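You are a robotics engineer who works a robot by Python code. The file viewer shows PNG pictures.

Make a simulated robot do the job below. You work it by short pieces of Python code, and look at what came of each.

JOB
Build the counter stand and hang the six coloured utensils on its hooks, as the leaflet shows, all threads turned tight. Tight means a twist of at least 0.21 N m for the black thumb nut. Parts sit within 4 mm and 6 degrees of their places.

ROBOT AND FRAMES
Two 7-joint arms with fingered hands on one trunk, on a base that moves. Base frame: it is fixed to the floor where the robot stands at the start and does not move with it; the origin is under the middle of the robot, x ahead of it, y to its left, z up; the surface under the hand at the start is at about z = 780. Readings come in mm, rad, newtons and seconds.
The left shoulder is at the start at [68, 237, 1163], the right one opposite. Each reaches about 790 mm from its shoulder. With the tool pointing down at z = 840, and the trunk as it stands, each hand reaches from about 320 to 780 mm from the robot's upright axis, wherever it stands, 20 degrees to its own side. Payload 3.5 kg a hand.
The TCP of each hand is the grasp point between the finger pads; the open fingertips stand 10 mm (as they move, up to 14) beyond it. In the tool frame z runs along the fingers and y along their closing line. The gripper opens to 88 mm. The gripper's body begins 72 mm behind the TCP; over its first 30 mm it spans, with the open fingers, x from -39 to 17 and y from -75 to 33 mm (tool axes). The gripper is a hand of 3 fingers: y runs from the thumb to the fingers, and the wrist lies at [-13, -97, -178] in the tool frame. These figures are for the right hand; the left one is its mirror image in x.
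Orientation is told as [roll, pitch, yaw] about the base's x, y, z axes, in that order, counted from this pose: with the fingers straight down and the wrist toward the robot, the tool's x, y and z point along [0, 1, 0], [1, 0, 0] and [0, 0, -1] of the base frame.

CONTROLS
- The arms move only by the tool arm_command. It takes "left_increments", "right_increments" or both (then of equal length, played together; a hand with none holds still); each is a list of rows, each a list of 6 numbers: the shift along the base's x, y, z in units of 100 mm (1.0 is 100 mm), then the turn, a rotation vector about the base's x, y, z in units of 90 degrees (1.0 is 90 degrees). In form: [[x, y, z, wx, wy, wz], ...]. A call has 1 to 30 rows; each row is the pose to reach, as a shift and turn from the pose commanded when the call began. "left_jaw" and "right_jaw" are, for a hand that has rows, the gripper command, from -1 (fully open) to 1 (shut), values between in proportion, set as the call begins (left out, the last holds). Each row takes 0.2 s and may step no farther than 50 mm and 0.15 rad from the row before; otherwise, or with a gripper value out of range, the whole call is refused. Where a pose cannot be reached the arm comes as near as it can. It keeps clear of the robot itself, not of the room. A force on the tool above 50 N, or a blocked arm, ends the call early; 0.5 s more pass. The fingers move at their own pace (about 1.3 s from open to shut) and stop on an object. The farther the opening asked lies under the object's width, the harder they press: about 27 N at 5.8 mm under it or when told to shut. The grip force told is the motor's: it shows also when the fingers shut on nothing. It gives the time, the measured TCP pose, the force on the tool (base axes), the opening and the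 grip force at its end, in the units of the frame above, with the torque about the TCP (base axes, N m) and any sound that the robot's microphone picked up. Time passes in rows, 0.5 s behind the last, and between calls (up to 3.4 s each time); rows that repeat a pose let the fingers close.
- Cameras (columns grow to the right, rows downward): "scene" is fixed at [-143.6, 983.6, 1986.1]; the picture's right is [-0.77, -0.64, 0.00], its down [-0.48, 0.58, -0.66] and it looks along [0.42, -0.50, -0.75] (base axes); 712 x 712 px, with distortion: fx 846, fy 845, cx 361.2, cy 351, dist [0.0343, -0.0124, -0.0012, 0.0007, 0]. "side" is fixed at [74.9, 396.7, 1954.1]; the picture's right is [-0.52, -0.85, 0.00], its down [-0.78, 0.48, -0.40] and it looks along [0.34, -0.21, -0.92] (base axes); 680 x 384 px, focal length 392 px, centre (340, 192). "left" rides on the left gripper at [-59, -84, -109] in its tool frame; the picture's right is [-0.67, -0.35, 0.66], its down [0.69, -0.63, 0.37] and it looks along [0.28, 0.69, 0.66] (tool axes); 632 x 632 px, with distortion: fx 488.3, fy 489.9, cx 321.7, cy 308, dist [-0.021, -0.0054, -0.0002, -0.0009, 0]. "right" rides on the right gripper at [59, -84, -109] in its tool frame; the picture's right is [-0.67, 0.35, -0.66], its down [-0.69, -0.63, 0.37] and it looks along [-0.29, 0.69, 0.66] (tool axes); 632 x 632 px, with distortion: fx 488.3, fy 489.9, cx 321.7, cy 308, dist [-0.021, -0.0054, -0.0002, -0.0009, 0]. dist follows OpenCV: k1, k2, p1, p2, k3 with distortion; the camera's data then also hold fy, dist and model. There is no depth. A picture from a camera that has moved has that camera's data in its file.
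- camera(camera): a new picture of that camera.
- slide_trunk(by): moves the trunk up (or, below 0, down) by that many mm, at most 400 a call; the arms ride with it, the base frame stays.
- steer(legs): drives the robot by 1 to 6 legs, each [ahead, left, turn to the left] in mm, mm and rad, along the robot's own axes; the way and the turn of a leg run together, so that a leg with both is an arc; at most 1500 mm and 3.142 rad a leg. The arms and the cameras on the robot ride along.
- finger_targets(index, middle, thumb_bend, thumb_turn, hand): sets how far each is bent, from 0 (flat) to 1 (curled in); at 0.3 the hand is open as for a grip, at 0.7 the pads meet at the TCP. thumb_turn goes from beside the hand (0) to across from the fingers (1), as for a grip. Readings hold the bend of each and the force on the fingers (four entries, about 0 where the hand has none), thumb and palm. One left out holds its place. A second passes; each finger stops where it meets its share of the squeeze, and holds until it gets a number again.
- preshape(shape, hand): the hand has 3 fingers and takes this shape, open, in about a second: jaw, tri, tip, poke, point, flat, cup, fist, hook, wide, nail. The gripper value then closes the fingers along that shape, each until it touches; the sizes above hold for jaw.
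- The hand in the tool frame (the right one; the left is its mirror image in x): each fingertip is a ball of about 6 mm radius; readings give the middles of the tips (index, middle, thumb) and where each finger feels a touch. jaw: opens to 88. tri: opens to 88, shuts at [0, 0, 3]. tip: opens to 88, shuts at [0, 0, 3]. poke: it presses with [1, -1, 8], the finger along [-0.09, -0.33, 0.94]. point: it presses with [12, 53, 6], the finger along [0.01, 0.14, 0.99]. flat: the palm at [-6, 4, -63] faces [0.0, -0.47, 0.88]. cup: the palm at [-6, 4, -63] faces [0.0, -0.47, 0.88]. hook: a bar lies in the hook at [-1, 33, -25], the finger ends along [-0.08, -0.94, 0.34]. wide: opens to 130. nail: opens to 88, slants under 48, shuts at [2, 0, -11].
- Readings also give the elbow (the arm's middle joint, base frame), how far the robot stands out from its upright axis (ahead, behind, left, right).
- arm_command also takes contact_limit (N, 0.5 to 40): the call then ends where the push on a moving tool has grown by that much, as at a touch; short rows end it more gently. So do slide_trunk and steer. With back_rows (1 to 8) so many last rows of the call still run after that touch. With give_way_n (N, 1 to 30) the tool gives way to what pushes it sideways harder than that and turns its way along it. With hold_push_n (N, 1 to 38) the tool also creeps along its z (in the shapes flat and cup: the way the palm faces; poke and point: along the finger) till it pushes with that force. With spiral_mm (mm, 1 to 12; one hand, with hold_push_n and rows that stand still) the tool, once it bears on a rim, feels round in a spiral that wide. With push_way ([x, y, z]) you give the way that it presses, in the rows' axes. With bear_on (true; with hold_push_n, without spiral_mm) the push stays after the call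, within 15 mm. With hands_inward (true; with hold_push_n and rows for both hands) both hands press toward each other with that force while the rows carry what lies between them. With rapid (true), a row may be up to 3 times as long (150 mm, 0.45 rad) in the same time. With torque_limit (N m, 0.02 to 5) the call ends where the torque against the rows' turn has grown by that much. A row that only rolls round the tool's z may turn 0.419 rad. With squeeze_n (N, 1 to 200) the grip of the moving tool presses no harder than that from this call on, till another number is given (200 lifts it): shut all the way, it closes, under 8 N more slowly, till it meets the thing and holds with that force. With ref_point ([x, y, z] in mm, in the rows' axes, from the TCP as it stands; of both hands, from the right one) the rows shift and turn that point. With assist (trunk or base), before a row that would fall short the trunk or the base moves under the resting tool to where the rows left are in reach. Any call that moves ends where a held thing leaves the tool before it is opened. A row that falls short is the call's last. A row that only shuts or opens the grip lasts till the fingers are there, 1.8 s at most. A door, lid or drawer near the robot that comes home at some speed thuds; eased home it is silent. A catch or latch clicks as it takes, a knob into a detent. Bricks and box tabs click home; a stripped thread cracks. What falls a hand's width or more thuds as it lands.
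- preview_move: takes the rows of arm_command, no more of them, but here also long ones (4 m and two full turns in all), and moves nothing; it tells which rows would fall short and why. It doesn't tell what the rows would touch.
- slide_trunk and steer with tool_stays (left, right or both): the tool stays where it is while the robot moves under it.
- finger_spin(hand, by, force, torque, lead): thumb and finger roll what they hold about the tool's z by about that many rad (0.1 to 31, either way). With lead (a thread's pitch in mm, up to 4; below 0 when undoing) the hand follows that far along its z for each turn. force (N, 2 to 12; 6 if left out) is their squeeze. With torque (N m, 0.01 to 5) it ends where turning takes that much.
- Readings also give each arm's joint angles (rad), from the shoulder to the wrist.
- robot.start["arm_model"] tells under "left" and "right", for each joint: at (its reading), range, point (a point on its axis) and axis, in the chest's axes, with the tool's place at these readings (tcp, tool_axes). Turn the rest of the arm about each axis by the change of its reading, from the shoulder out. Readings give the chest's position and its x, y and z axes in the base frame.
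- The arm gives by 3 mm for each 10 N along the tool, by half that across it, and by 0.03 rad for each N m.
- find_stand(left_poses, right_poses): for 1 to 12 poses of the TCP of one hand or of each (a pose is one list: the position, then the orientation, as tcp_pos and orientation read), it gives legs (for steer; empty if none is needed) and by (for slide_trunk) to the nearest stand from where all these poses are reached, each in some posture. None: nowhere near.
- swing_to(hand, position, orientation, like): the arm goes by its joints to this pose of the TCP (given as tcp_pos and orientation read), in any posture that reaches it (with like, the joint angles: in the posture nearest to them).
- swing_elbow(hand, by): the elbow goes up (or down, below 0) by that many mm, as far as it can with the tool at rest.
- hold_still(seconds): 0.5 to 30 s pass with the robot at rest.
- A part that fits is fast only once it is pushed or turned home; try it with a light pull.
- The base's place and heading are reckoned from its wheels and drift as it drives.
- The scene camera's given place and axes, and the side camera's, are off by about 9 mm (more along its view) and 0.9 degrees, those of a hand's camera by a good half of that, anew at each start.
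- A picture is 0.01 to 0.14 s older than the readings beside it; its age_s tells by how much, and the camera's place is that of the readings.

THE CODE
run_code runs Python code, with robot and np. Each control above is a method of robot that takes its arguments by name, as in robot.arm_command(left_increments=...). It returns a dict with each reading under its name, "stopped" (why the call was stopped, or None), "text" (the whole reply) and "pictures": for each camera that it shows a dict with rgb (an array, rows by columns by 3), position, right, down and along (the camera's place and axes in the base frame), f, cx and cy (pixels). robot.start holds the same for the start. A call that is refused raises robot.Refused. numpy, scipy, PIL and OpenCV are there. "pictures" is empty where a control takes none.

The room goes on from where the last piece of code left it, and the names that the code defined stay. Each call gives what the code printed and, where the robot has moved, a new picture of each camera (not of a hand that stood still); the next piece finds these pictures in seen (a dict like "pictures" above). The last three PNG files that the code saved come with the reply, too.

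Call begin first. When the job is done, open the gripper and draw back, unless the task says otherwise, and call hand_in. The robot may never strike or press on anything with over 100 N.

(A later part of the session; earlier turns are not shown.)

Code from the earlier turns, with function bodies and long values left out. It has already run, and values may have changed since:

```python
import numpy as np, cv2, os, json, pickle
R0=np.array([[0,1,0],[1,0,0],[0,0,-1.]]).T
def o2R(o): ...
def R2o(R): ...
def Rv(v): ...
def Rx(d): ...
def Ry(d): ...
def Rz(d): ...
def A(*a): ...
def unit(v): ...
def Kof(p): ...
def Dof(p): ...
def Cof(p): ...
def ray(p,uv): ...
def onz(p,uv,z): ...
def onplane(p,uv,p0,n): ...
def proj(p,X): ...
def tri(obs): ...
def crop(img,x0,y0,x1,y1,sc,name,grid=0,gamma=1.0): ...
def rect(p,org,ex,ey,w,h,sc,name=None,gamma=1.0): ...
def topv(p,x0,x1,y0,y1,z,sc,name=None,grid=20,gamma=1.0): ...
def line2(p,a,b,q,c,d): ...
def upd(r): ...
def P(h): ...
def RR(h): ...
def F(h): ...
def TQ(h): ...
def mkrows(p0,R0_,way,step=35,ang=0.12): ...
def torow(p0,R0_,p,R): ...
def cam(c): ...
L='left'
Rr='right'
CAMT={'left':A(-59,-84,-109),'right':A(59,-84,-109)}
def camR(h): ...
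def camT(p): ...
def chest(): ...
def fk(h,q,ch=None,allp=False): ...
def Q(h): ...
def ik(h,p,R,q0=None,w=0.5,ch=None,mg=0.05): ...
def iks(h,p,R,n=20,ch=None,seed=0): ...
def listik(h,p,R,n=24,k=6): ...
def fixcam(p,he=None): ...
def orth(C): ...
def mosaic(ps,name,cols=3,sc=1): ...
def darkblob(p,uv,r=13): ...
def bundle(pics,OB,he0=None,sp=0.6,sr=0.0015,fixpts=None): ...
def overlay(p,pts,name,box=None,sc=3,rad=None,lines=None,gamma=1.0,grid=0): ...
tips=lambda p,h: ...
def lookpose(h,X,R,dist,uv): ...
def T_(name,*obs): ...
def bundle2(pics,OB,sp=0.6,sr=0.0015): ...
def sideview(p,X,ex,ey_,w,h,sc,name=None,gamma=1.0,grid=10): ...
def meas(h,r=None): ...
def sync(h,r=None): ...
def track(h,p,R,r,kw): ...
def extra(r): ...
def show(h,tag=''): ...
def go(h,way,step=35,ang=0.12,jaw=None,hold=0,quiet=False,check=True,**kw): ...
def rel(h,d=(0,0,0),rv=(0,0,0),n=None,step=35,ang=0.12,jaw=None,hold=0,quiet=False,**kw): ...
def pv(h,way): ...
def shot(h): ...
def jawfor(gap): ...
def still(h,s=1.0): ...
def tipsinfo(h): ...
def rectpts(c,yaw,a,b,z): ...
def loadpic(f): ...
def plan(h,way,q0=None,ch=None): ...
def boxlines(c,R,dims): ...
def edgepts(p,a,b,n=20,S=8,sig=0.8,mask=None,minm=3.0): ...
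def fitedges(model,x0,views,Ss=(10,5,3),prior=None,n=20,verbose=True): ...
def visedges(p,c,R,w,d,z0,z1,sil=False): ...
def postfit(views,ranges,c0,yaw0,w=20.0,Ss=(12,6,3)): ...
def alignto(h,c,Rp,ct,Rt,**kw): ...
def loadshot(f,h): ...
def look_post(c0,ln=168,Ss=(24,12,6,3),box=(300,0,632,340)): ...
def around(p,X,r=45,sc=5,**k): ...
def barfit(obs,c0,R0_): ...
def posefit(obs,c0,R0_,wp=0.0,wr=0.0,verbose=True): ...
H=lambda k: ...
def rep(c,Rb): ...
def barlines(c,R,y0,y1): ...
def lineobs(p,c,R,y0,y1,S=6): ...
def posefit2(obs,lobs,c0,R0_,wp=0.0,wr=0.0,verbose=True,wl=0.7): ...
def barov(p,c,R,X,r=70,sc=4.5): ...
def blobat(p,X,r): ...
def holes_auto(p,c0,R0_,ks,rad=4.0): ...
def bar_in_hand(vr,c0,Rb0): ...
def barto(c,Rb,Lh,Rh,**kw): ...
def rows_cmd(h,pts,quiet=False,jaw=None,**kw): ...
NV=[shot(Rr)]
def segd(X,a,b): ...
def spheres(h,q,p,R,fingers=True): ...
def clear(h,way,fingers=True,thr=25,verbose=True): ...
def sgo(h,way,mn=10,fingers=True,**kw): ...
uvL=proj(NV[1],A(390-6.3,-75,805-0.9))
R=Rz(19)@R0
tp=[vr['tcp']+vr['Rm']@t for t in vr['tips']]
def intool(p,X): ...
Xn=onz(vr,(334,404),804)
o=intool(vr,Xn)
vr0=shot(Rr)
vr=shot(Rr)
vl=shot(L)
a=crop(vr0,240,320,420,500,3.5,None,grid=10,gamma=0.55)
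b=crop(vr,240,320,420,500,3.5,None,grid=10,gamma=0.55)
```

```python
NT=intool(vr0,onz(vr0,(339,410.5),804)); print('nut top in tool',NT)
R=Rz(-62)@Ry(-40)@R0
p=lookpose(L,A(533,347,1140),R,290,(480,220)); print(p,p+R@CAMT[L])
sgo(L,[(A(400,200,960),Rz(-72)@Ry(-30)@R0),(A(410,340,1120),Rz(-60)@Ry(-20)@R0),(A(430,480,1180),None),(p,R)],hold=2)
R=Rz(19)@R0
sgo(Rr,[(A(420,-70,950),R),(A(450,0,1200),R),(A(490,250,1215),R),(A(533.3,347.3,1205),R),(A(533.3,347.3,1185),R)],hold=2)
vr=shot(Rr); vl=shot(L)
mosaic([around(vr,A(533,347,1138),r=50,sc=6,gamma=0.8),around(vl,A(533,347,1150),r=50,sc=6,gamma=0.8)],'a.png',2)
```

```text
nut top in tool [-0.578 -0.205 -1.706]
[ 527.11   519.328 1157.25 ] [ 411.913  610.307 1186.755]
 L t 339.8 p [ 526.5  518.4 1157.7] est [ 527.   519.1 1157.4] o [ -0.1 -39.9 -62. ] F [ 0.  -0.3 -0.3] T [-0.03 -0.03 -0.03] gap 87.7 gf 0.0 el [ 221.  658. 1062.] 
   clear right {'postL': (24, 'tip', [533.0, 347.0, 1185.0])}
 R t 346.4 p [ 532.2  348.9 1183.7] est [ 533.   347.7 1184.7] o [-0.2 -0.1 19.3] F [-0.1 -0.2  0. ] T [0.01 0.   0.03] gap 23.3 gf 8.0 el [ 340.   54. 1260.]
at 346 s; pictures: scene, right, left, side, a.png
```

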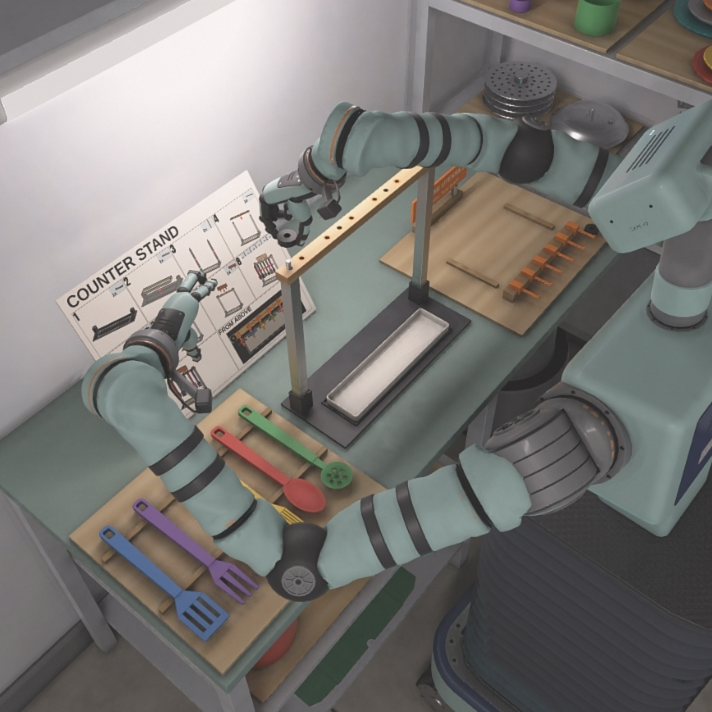

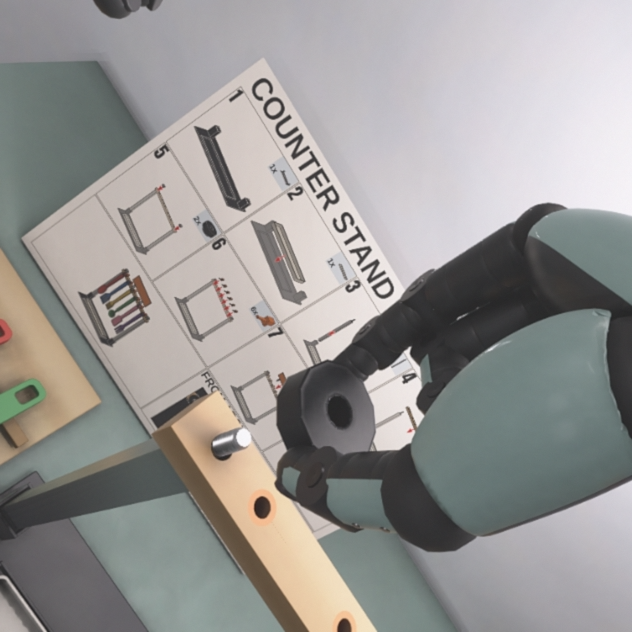

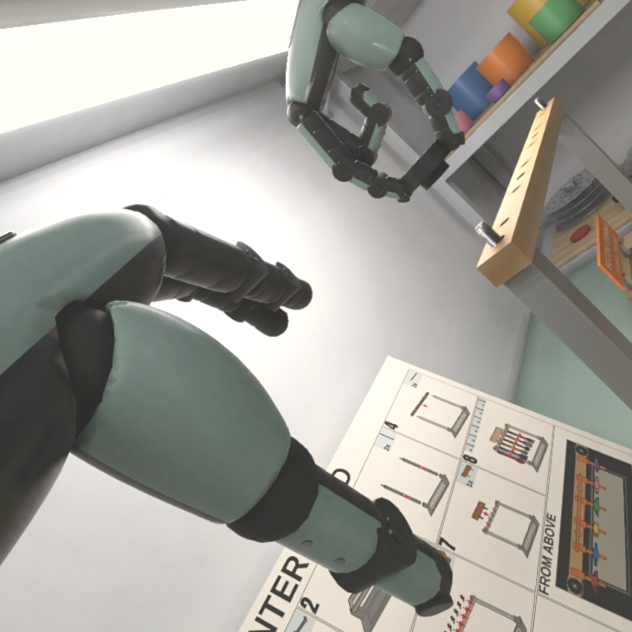

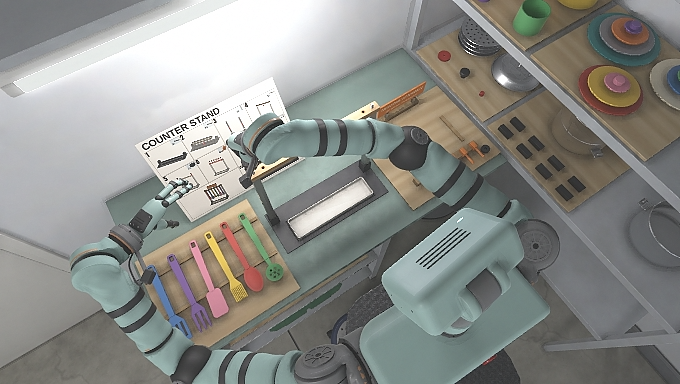

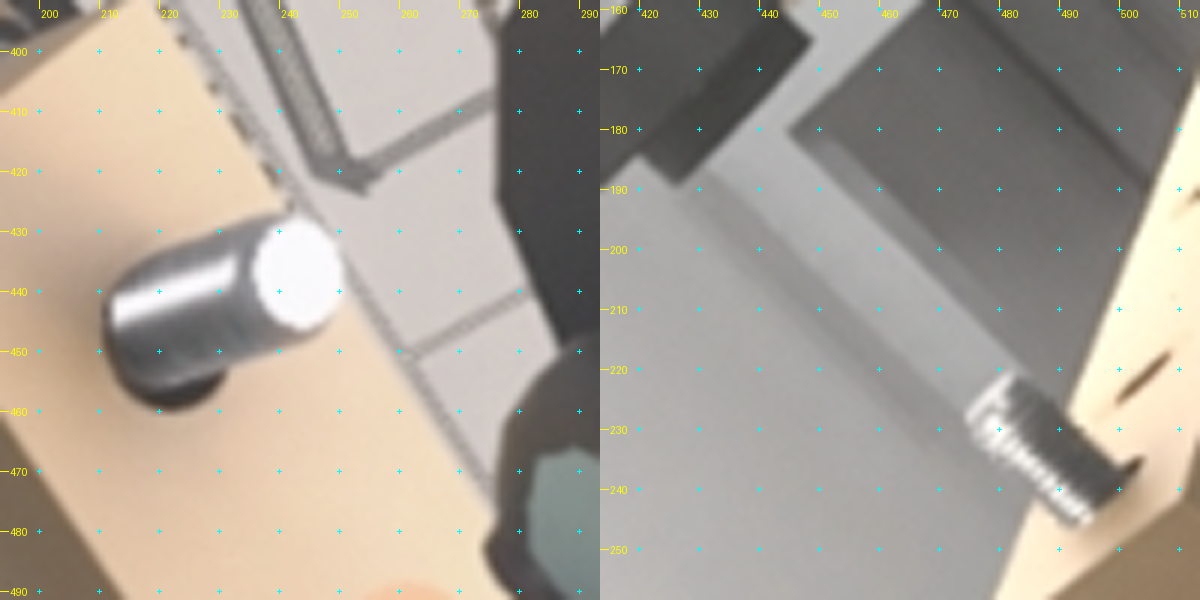

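```python
s_r=onz(vr,(243.2,436.7),1138); print('stud (right cam)',s_r)
T_('stud tri',(vr,(243.2,436.7)),(vl,(478.3,224.3)))
nb=vr['tcp']+vr['Rm']@(NT+A(0,0,16)); print('nut bottom',nb, 'proj in left',proj(vl,nb),'seen',(437.5,177.3))
d=A(s_r[0],s_r[1],1141.5)-nb; print(d)
rel(Rr,d,n=6,hold=2)
vr=shot(Rr); vl=shot(L)
nb=vr['tcp']+vr['Rm']@(NT+A(0,0,16)); print('nut bottom',nb)
mosaic([around(vr,A(533,347,1138),r=60,sc=5,gamma=0.7),around(vl,A(533,347,1141),r=40,sc=7.5,gamma=0.8)],'a.png',2)
```

```text
stud (right cam) [ 533.883  348.786 1138.   ]
stud tri [ 532.7  349.  1139.3] [0.7, 0.4]
nut bottom [ 532.729  347.601 1170.368] proj in left [438.766 184.511] seen (437.5, 177.3)
[  1.154   1.185 -28.868]
 R t 348.2 p [ 533.7  349.5 1157. ] est [ 534.1  349.  1156.1] o [-0.2 -0.1 19.3] F [ 0.5  0.4 -0.3] T [-0.03  0.03  0.  ] gap 23.8 gf 8.1 el [ 343.   52. 1243.] 
nut bottom [ 534.197  348.525 1142.562]
at 348 s; pictures: scene, right, side, a.png
```

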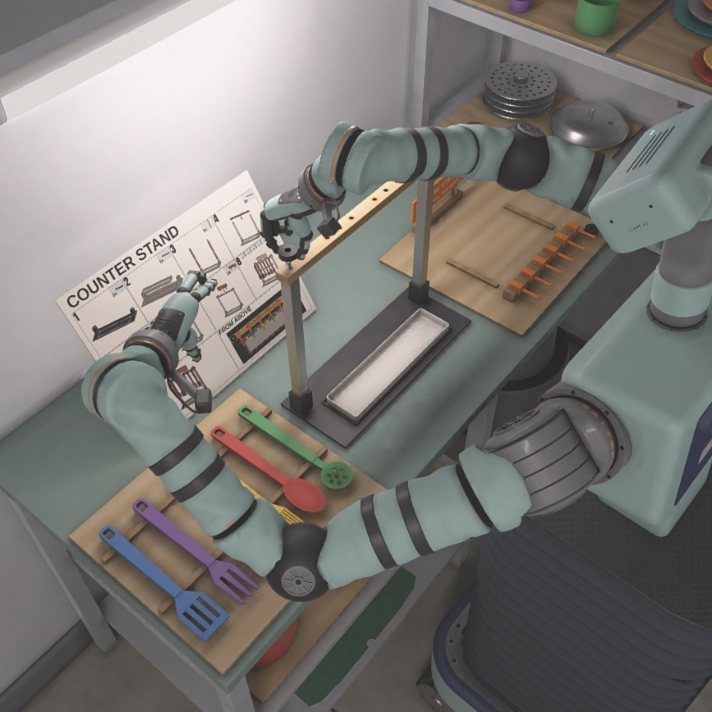

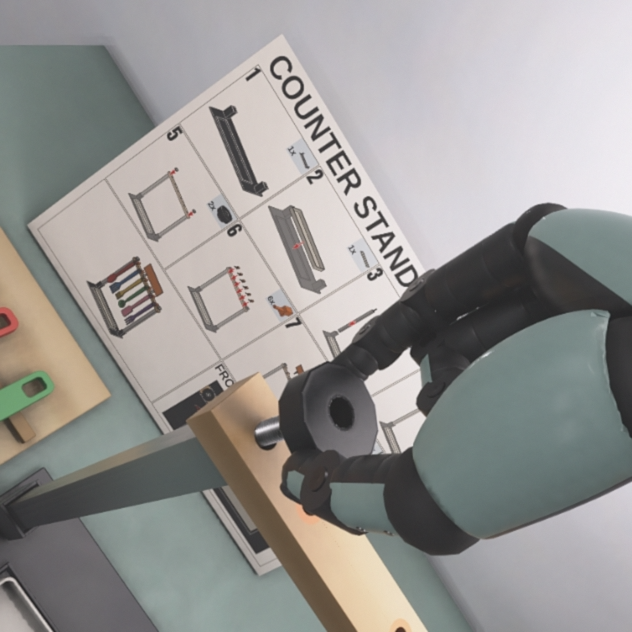

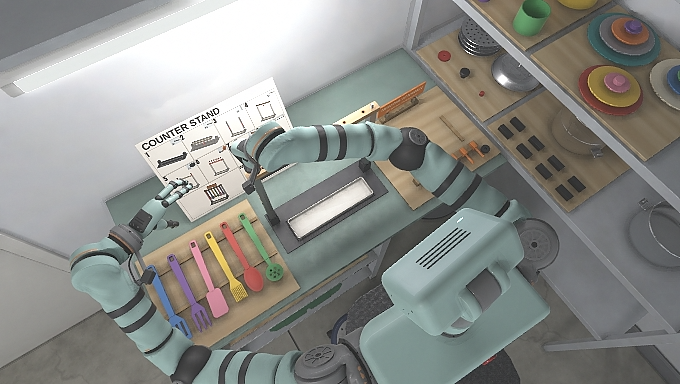

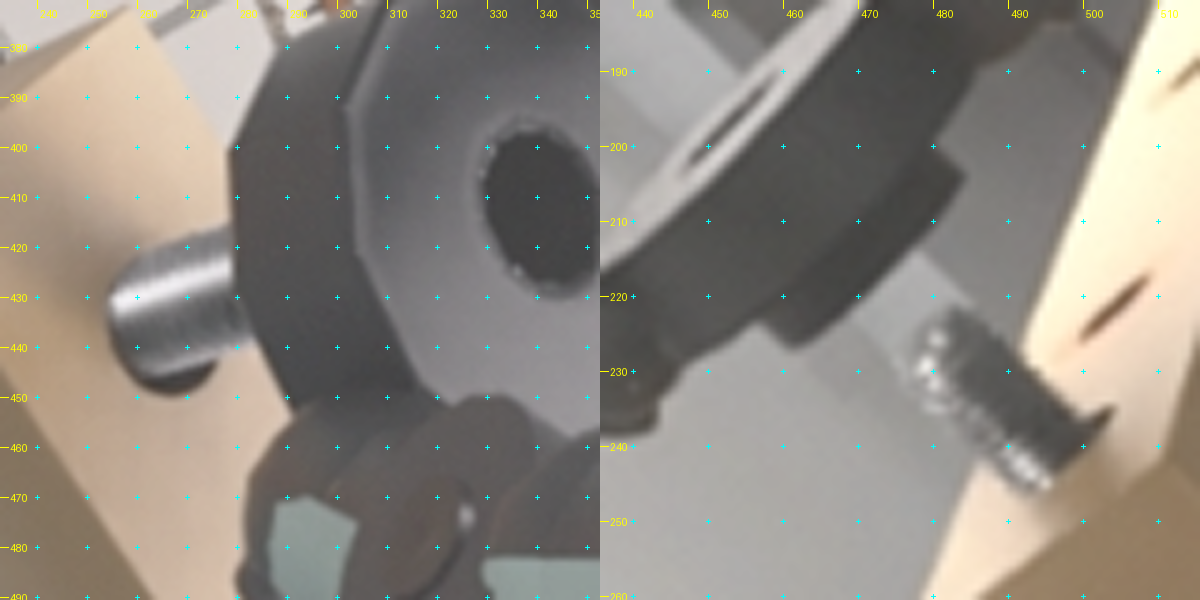

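```python
rel(Rr,(1.3,0.9,-2.5),n=2,hold=1)
r=rel(Rr,(0,0,-12),n=12,contact_limit=2.5)
vr=shot(Rr); vl=shot(L)
nb=vr['tcp']+vr['Rm']@(NT+A(0,0,16)); print('nut bottom',nb); tipsinfo(Rr)
mosaic([around(vr,A(533,347,1142),r=60,sc=5,gamma=0.7),around(vl,A(533,347,1141),r=40,sc=7.5,gamma=0.8)],'a.png',2)
```

```text
R t 348.9 p [ 535.5  350.2 1154.2] est [ 535.4  350.  1153.8] o [-0.2 -0.1 19.3] F [-0.3 -0.5 -0.7] T [ 0.02  0.01 -0.02] gap 23.4 gf 8.2 el [ 348.   51. 1242.] 
 R t 351.8 p [ 535.7  350.1 1142.8] est [ 535.5  350.  1142. ] o [-0.2 -0.1 19.3] F [-0.3  0.5 -1.3] T [ 0.02 -0.02 -0.04] gap 23.1 gf 8.2 el [ 348.   48. 1234.] 
nut bottom [ 535.499  349.616 1127.821]
   tips [[0.7, 18.0, 3.1], [-7.4, -1.9, -50.3], [-0.6, -19.4, 1.8]] ff [7.3, 0.0, 0.0, 0.1, 7.3, 0.1] bend [0.6, 1.0, 0.6, 1.0]
at 352 s; pictures: scene, right, side, a.png
```

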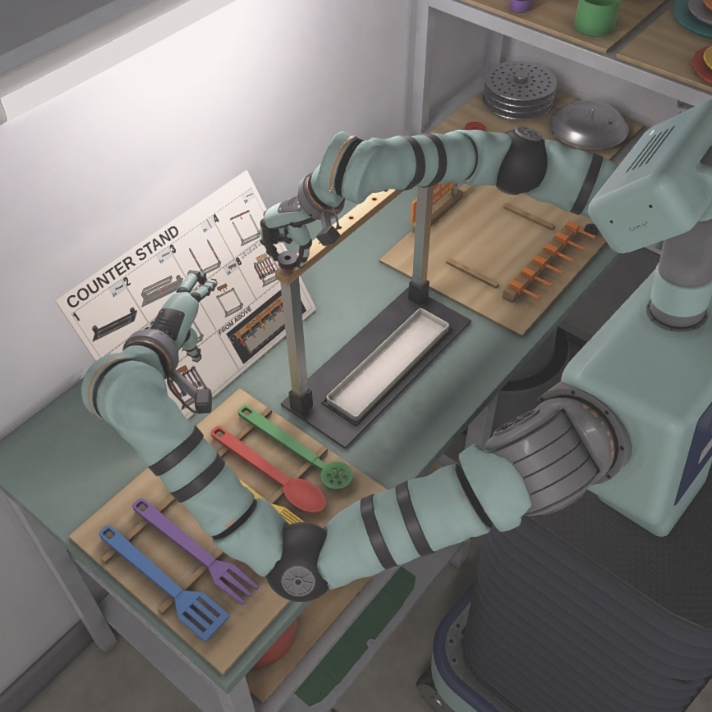

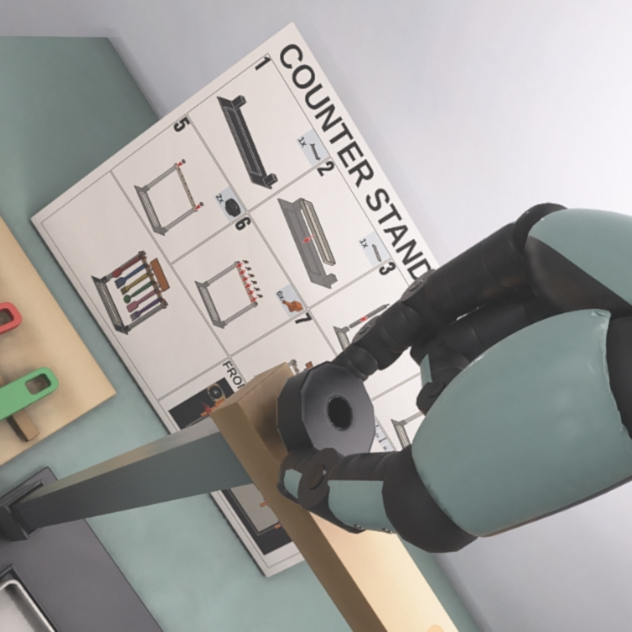

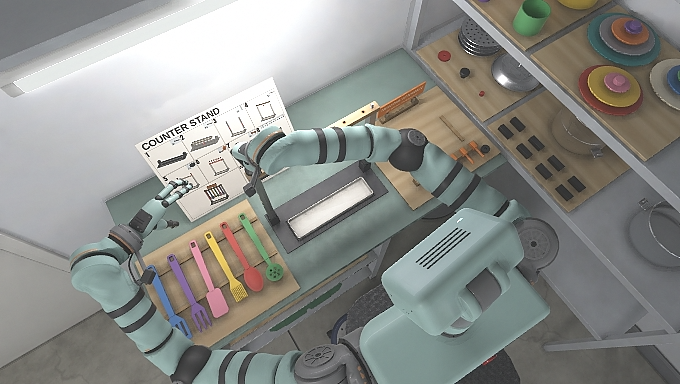

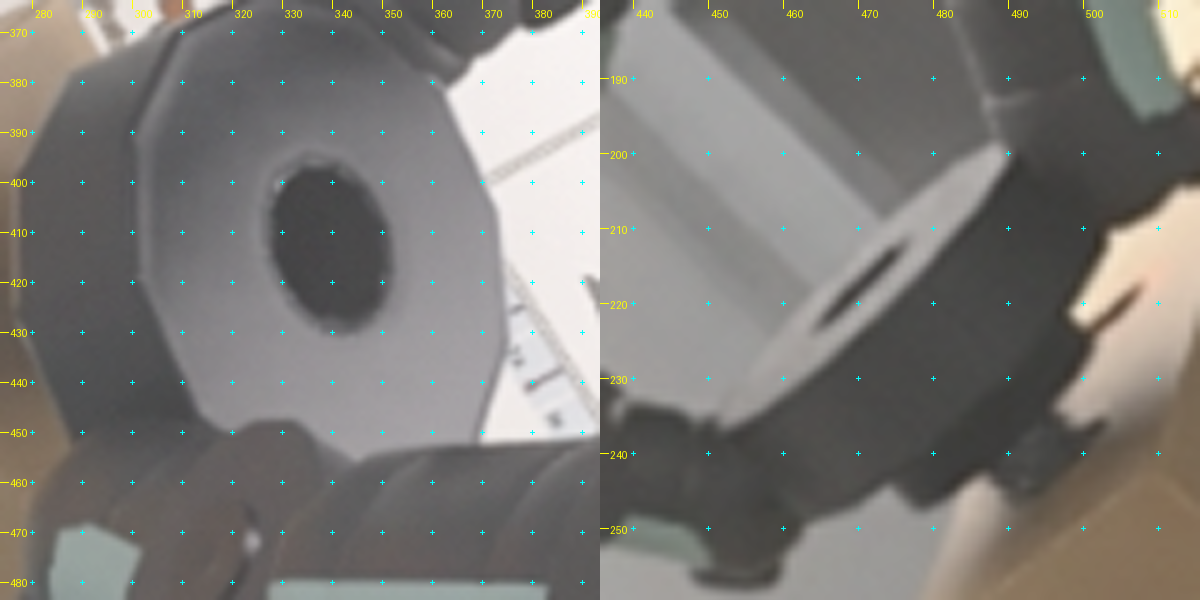

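```python
r=rel(Rr,(-0.5,-0.5,-8),n=8,contact_limit=2.5)
vr=shot(Rr); vl=shot(L)
nb=vr['tcp']+vr['Rm']@(NT+A(0,0,16)); print('nut bottom',nb); tipsinfo(Rr); print(Q(Rr)); print(r['text'][-300:])
mosaic([around(vr,A(533,347,1138),r=60,sc=5,gamma=0.7),around(vl,A(533,347,1132),r=40,sc=7.5,gamma=0.8)],'a.png',2)
```

```text
R t 353.1 p [ 535.7  350.6 1142.3] est [ 535.7  350.6 1142.3] o [-0.2 -0.1 19.3] F [-0.8 -0.3 -0.2] T [ 0.02 -0.04  0.02] gap 25.0 gf 8.7 el [ 348.   48. 1234.] STOP: stopped in row 4 (right hand): the force on the tool changed by as much as was asked; the commanded pose now lies on the row's line, as far along as t
nut bottom [ 535.805  350.015 1127.99 ]
   tips [[0.7, 18.0, 3.1], [-7.4, -1.9, -50.3], [0.2, -20.4, 1.3]] ff [7.4, 0.0, 0.0, 0.0, 7.7, 0.1] bend [0.6, 1.0, 0.57, 1.0]
[ 1.873  0.14  -0.946  1.066  1.576 -1.819  1.485]
.0, 307.0]
chest position: [8.6, 185.6, 1170.2]
chest axes: [[0.9928, -0.0015, -0.1199], [0.0013, 1.0, -0.0021], [0.1199, 0.0019, 0.9928]]
stopped in row 4 (right hand): the force on the tool changed by as much as was asked; the commanded pose now lies on the row's line, as far along as the tool got
at 353 s; pictures: scene, side, a.png
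```

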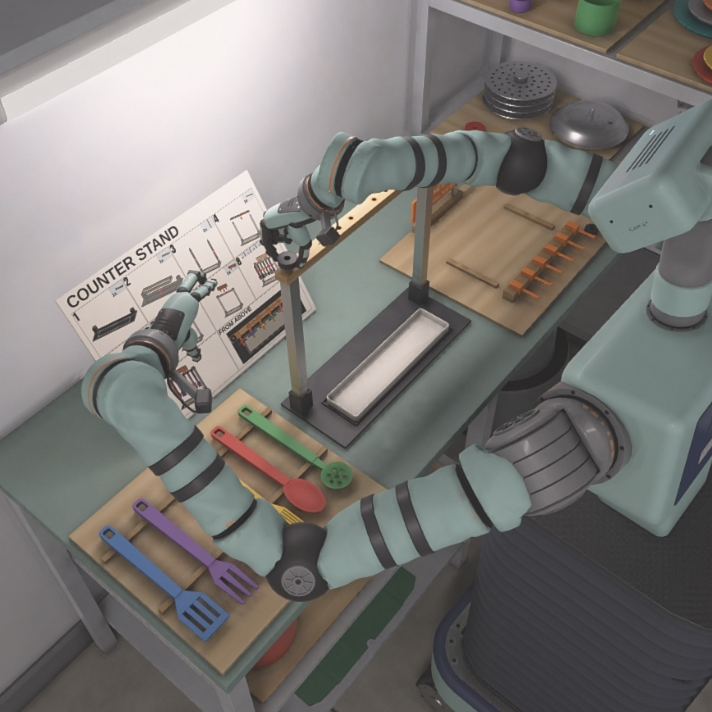

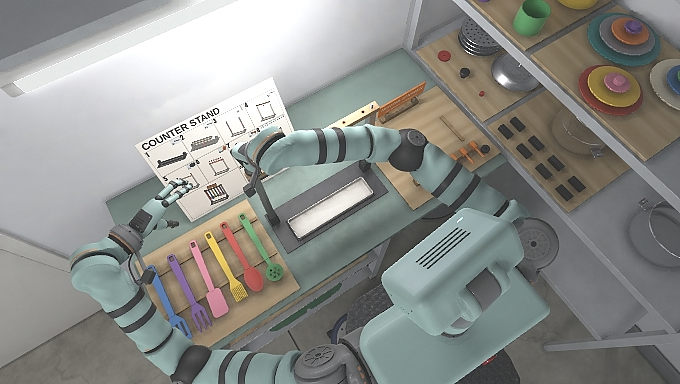

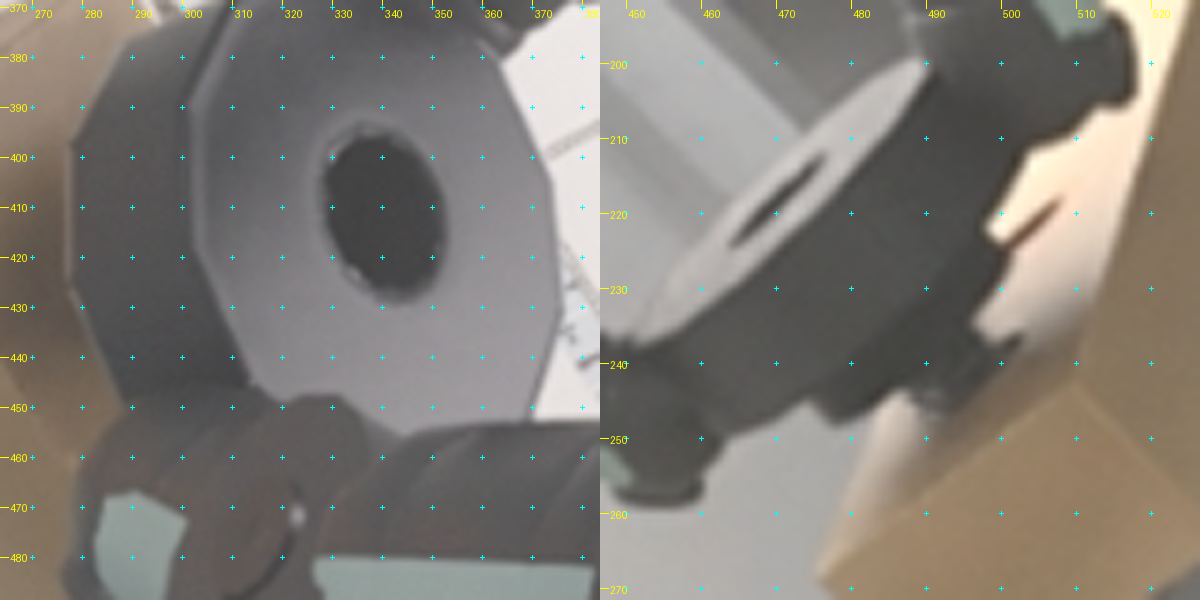

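```python
vl0=vl
r=upd(robot.finger_spin(hand=Rr,by=6.3,force=6,torque=0.15,lead=1.25)); sync(Rr); show(Rr); extra(r); tipsinfo(Rr)
vr=shot(Rr); vl=shot(L)
mosaic([around(vl0,A(533,347,1132),r=40,sc=7.5,gamma=0.8),around(vl,A(533,347,1132),r=40,sc=7.5,gamma=0.8)],'a.png',2)
```

```text
R t 375.5 p [ 534.9  350.3 1138.8] est [ 534.9  350.3 1138.8] o [-0.2 -0.1 19.3] F [-0.4  0.4  0. ] T [-0.02 -0.02 -0.01] gap 27.2 gf 0.1 el [ 350.   48. 1231.] 
   | fingers rolled: 6.353 / strokes: 11
   tips [[8.6, 20.2, 2.1], [-7.3, -1.9, -42.7], [-8.0, -22.0, 2.5]] ff [0.0, 0.0, 0.1, 0.0, 0.1, 0.0] bend [0.57, 0.95, 0.6, 1.0]
at 376 s; pictures: scene, side, a.png
```

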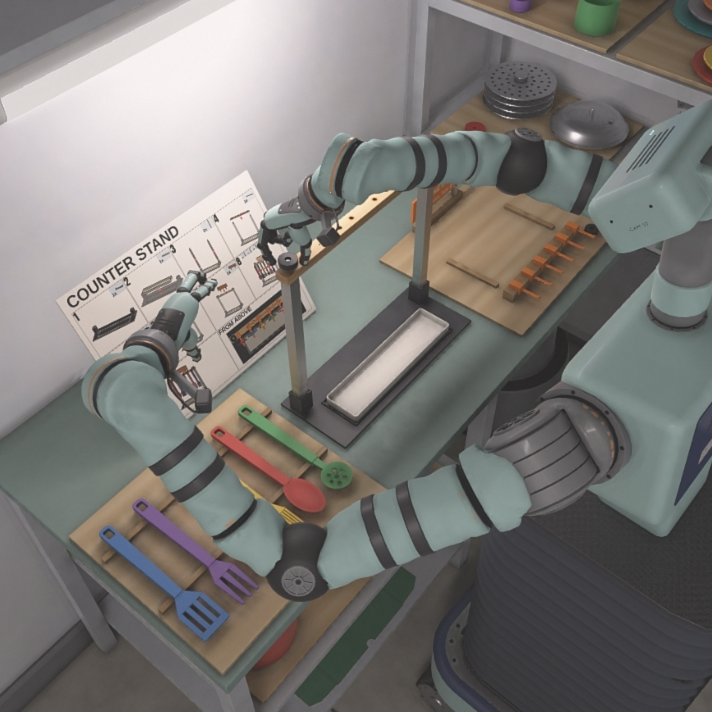

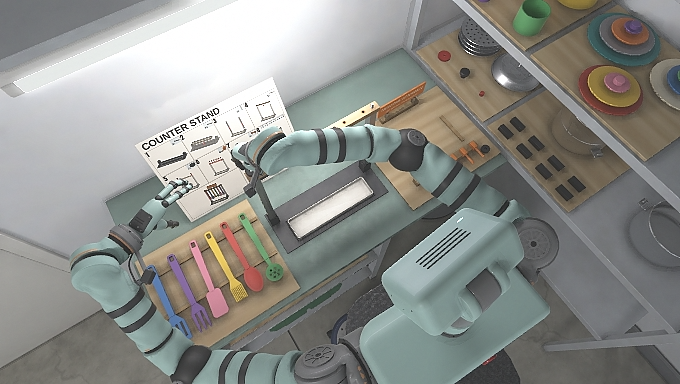

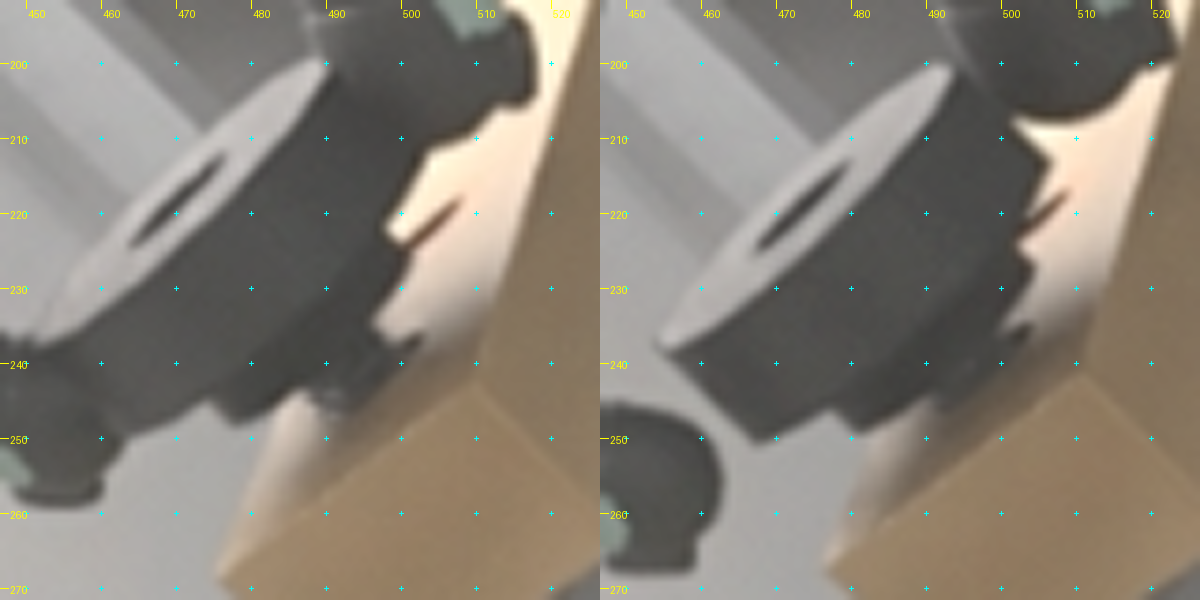

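```python
r=upd(robot.finger_spin(hand=Rr,by=15,force=7,torque=0.12,lead=1.25)); sync(Rr); show(Rr); extra(r); tipsinfo(Rr); print(r['stopped'])
vr=shot(Rr); vl=shot(L)
mosaic([around(vl0,A(533,347,1132),r=40,sc=7.5,gamma=0.8),around(vl,A(533,347,1132),r=40,sc=7.5,gamma=0.8)],'a.png',2)
```

```text
R t 423.2 p [ 535.1  350.5 1135. ] est [ 535.1  350.5 1135. ] o [-0.2 -0.1 19.3] F [-0.3 -0.8 -0.6] T [0.02 0.   0.04] gap 25.4 gf 0.0 el [ 350.   45. 1230.] 
   | fingers rolled: 14.992 / strokes: 23
   tips [[6.7, 21.9, 2.0], [-7.0, -2.5, -42.6], [-8.9, -18.8, 2.7]] ff [0.0, 0.0, 0.1, 0.0, 0.1, 0.0] bend [0.55, 0.95, 0.65, 1.0]
None
at 423 s; pictures: scene, right, side, a.png
```

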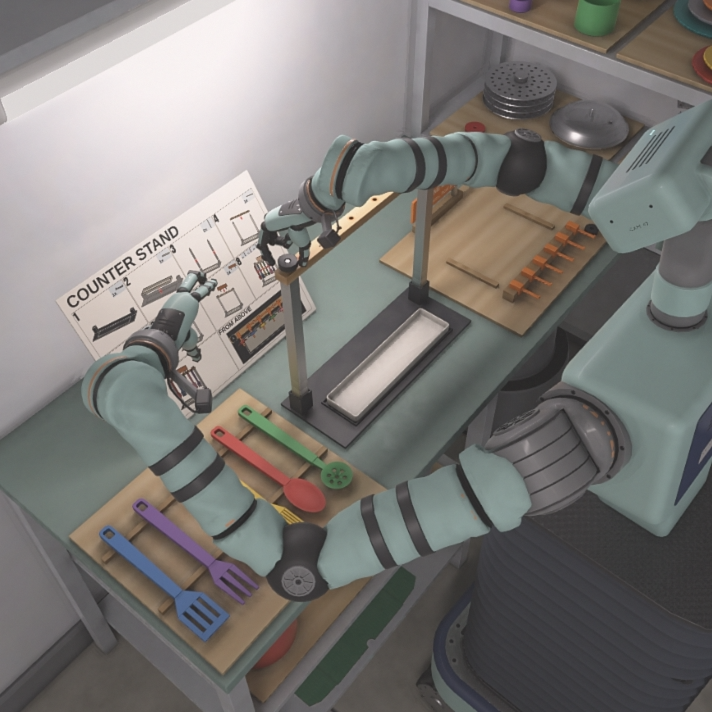

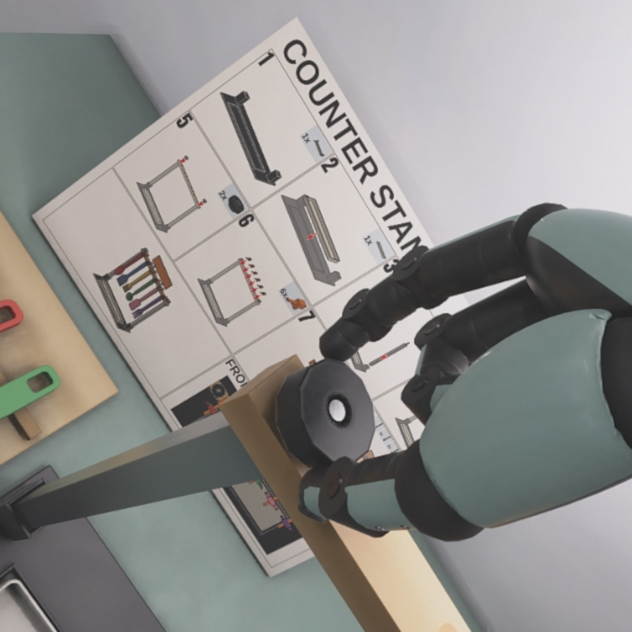

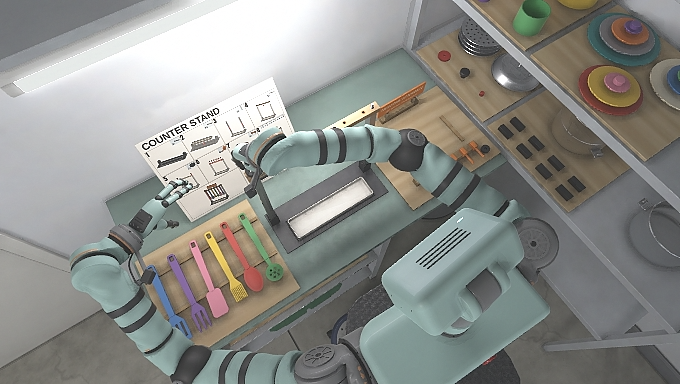

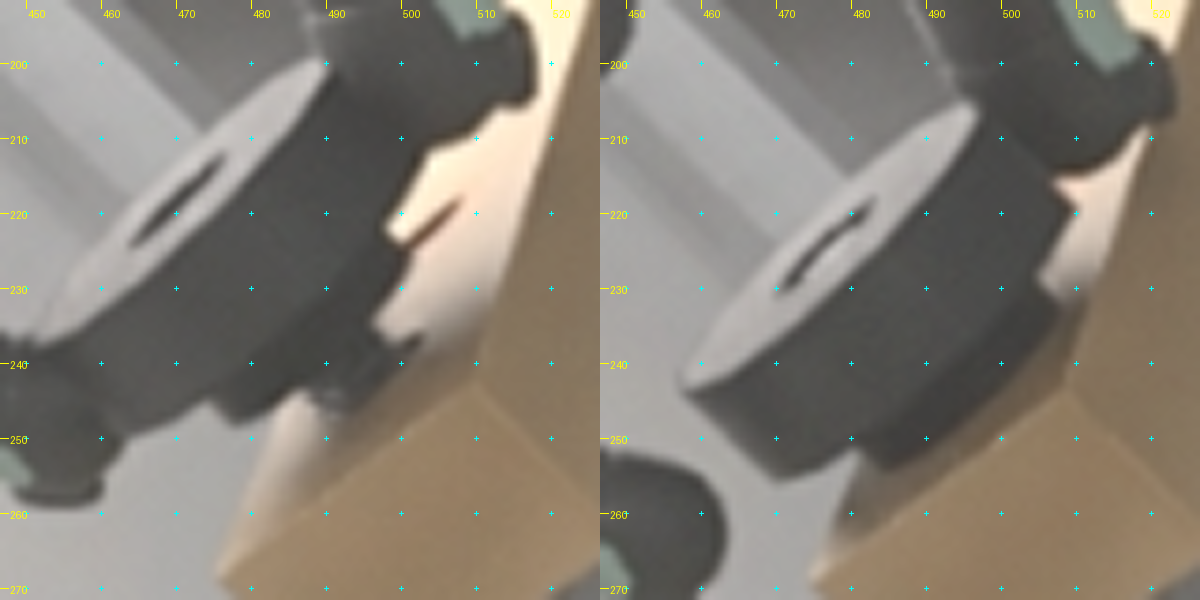

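```python
import time; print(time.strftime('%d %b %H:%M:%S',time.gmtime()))
r=upd(robot.finger_spin(hand=Rr,by=8,force=8,torque=0.12,lead=0.3)); sync(Rr); show(Rr); extra(r); tipsinfo(Rr); print(r['stopped'])
vr=shot(Rr); vl=shot(L)
mosaic([around(vr,A(533,347,1138),r=70,sc=600/140,gamma=0.7),around(vl,A(533,347,1132),r=40,sc=7.5,gamma=0.8)],'a.png',2)
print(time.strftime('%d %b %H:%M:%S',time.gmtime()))
```

```text
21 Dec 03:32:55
 R t 456.0 p [ 535.3  350.6 1134.6] est [ 535.3  350.6 1134.6] o [-0.2 -0.1 19.3] F [ 0.1 -0.2 -0.5] T [-0.02  0.   -0.02] gap 28.9 gf 0.1 el [ 350.   45. 1230.] 
   | fingers rolled: 8.011 / strokes: 15
   tips [[8.0, 21.7, 2.9], [-7.3, -3.1, -43.0], [-8.6, -21.0, 2.9]] ff [0.0, 0.0, 0.0, 0.0, 0.1, 0.0] bend [0.56, 0.95, 0.61, 1.0]
None
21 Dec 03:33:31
at 456 s; pictures: scene, right, side, a.png
```

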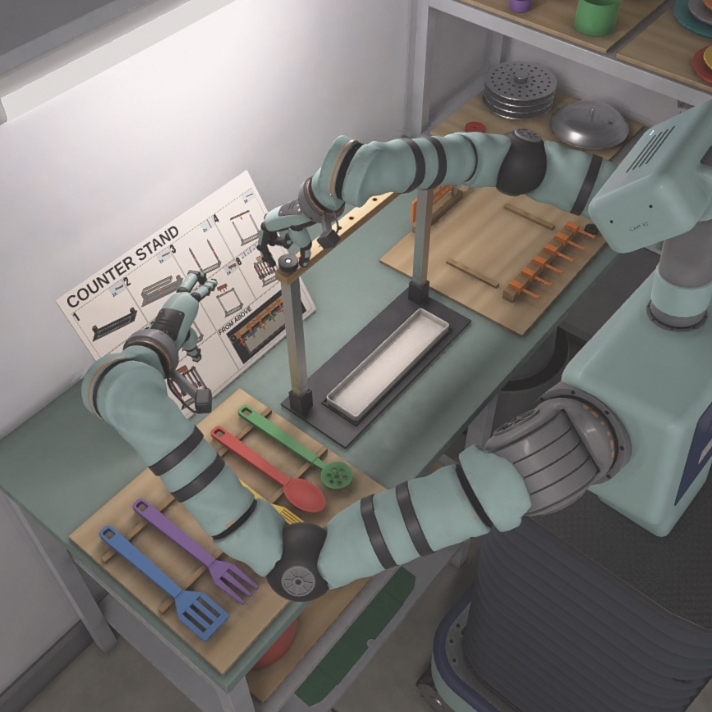

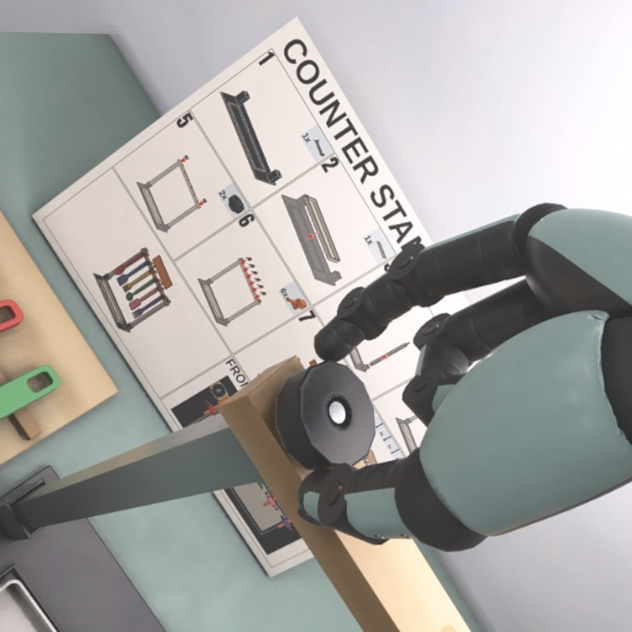

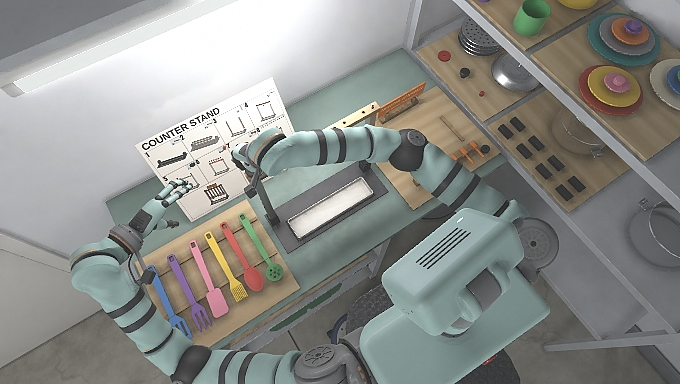

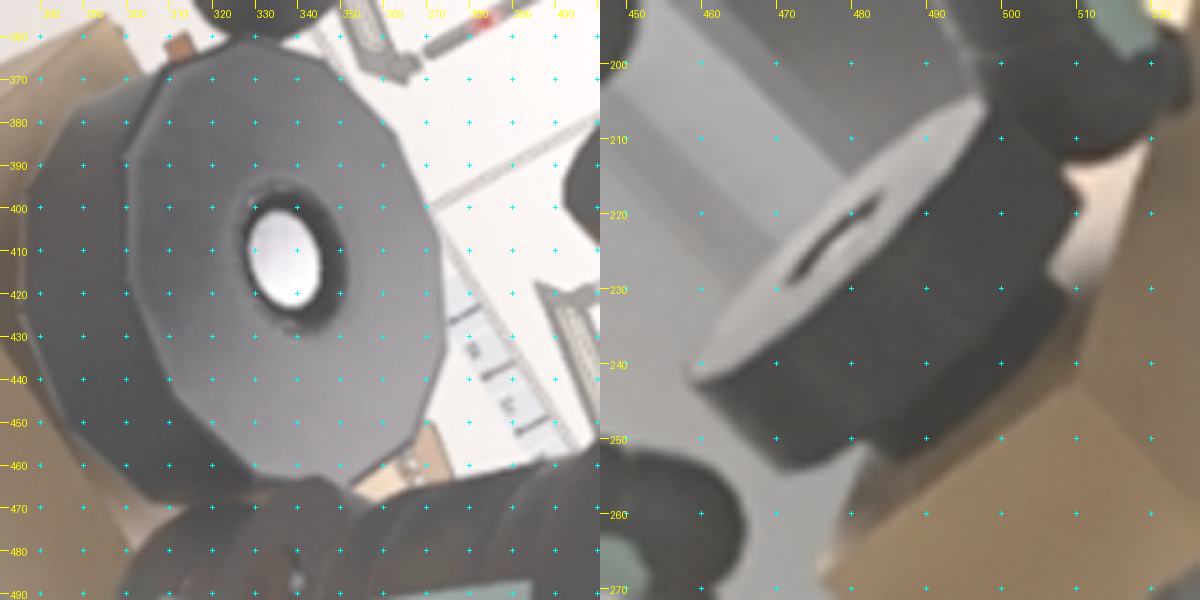

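```python
NC=onz(vr,(337,411.8),1138); print(NC)
rel(Rr,(0,0,25),jaw=jawfor(45),quiet=True)
r=upd(robot.preshape(shape='jaw',hand=Rr))
R=Rz(35)@R0
def overnut(NC,R,z): return A(NC[0],NC[1],z)-R@A(-1.0,-0.8,0)
go(Rr,(overnut(NC,R,1160),R),jaw=jawfor(44),hold=4); tipsinfo(Rr)
r=go(Rr,(overnut(NC,R,1136),R),step=3,contact_limit=3)
still(Rr,2); T0=TQ(Rr).copy()
rel(Rr,jaw=1,hold=5,squeeze_n=27); tipsinfo(Rr); still(Rr,1.5)
vr=shot(Rr); vl=shot(L)
mosaic([around(vr,A(533,347,1138),r=100,sc=3,gamma=0.7),around(vl,A(533,347,1132),r=50,sc=6,gamma=0.8)],'a.png',2)
```

```text
[ 533.506  350.07  1138.   ]
 R t 459.3 p [ 533.1  350.8 1161.1] est [ 533.5  351.2 1160.3] o [ 0.2  0.  34.7] F [ 0.1  0.5 -0.9] T [-0.06 -0.02  0.  ] gap 44.7 gf 0.1 el [ 352.   38. 1233.] 
   tips [[4.4, 27.8, 2.4], [-9.2, 28.0, 2.9], [0.2, -29.2, 2.5]] ff [0.0, 0.0, 0.0, 0.0, 0.0, 0.0] bend [0.5, 0.5, 0.49, 1.0]
 R t 461.6 p [ 533.8  349.5 1136.9] est [ 533.6  350.9 1136.2] o [ 0.2  0.  34.7] F [ 0.1 -0.1  0.4] T [-0.01  0.    0.02] gap 44.8 gf 0.1 el [ 358.   31. 1213.] 
still R t 463.6 p [ 533.8  349.7 1137. ] est [ 533.6  350.9 1136.2] o [ 0.2  0.  34.7] F [-0.7 -0.6  0.9] T [-0.01 -0.01  0.  ] gap 44.8 gf 0.0 el [ 355.   32. 1217.] 
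 R t 465.6 p [ 533.8  349.9 1136.8] est [ 533.7  350.6 1136.4] o [ 0.3 -0.1 34.7] F [ 0.   1.2 -0.1] T [ 0.03 -0.03 -0.01] gap 20.5 gf 19.1 el [ 355.   31. 1216.] 
   tips [[3.7, 16.7, 2.6], [-9.5, 17.5, 3.4], [1.0, -17.6, 2.8]] ff [11.7, 6.4, 0.1, 0.0, 16.9, 0.1] bend [0.6, 0.6, 0.59, 1.0]
still R t 467.1 p [ 533.9  349.8 1136.7] est [ 533.7  350.6 1136.4] o [ 0.3 -0.1 34.6] F [-0.4 -0.1  0.5] T [ 0.03  0.01 -0.03] gap 20.7 gf 24.5 el [ 355.   31. 1216.]
at 467 s; pictures: scene, right, side, a.png
```

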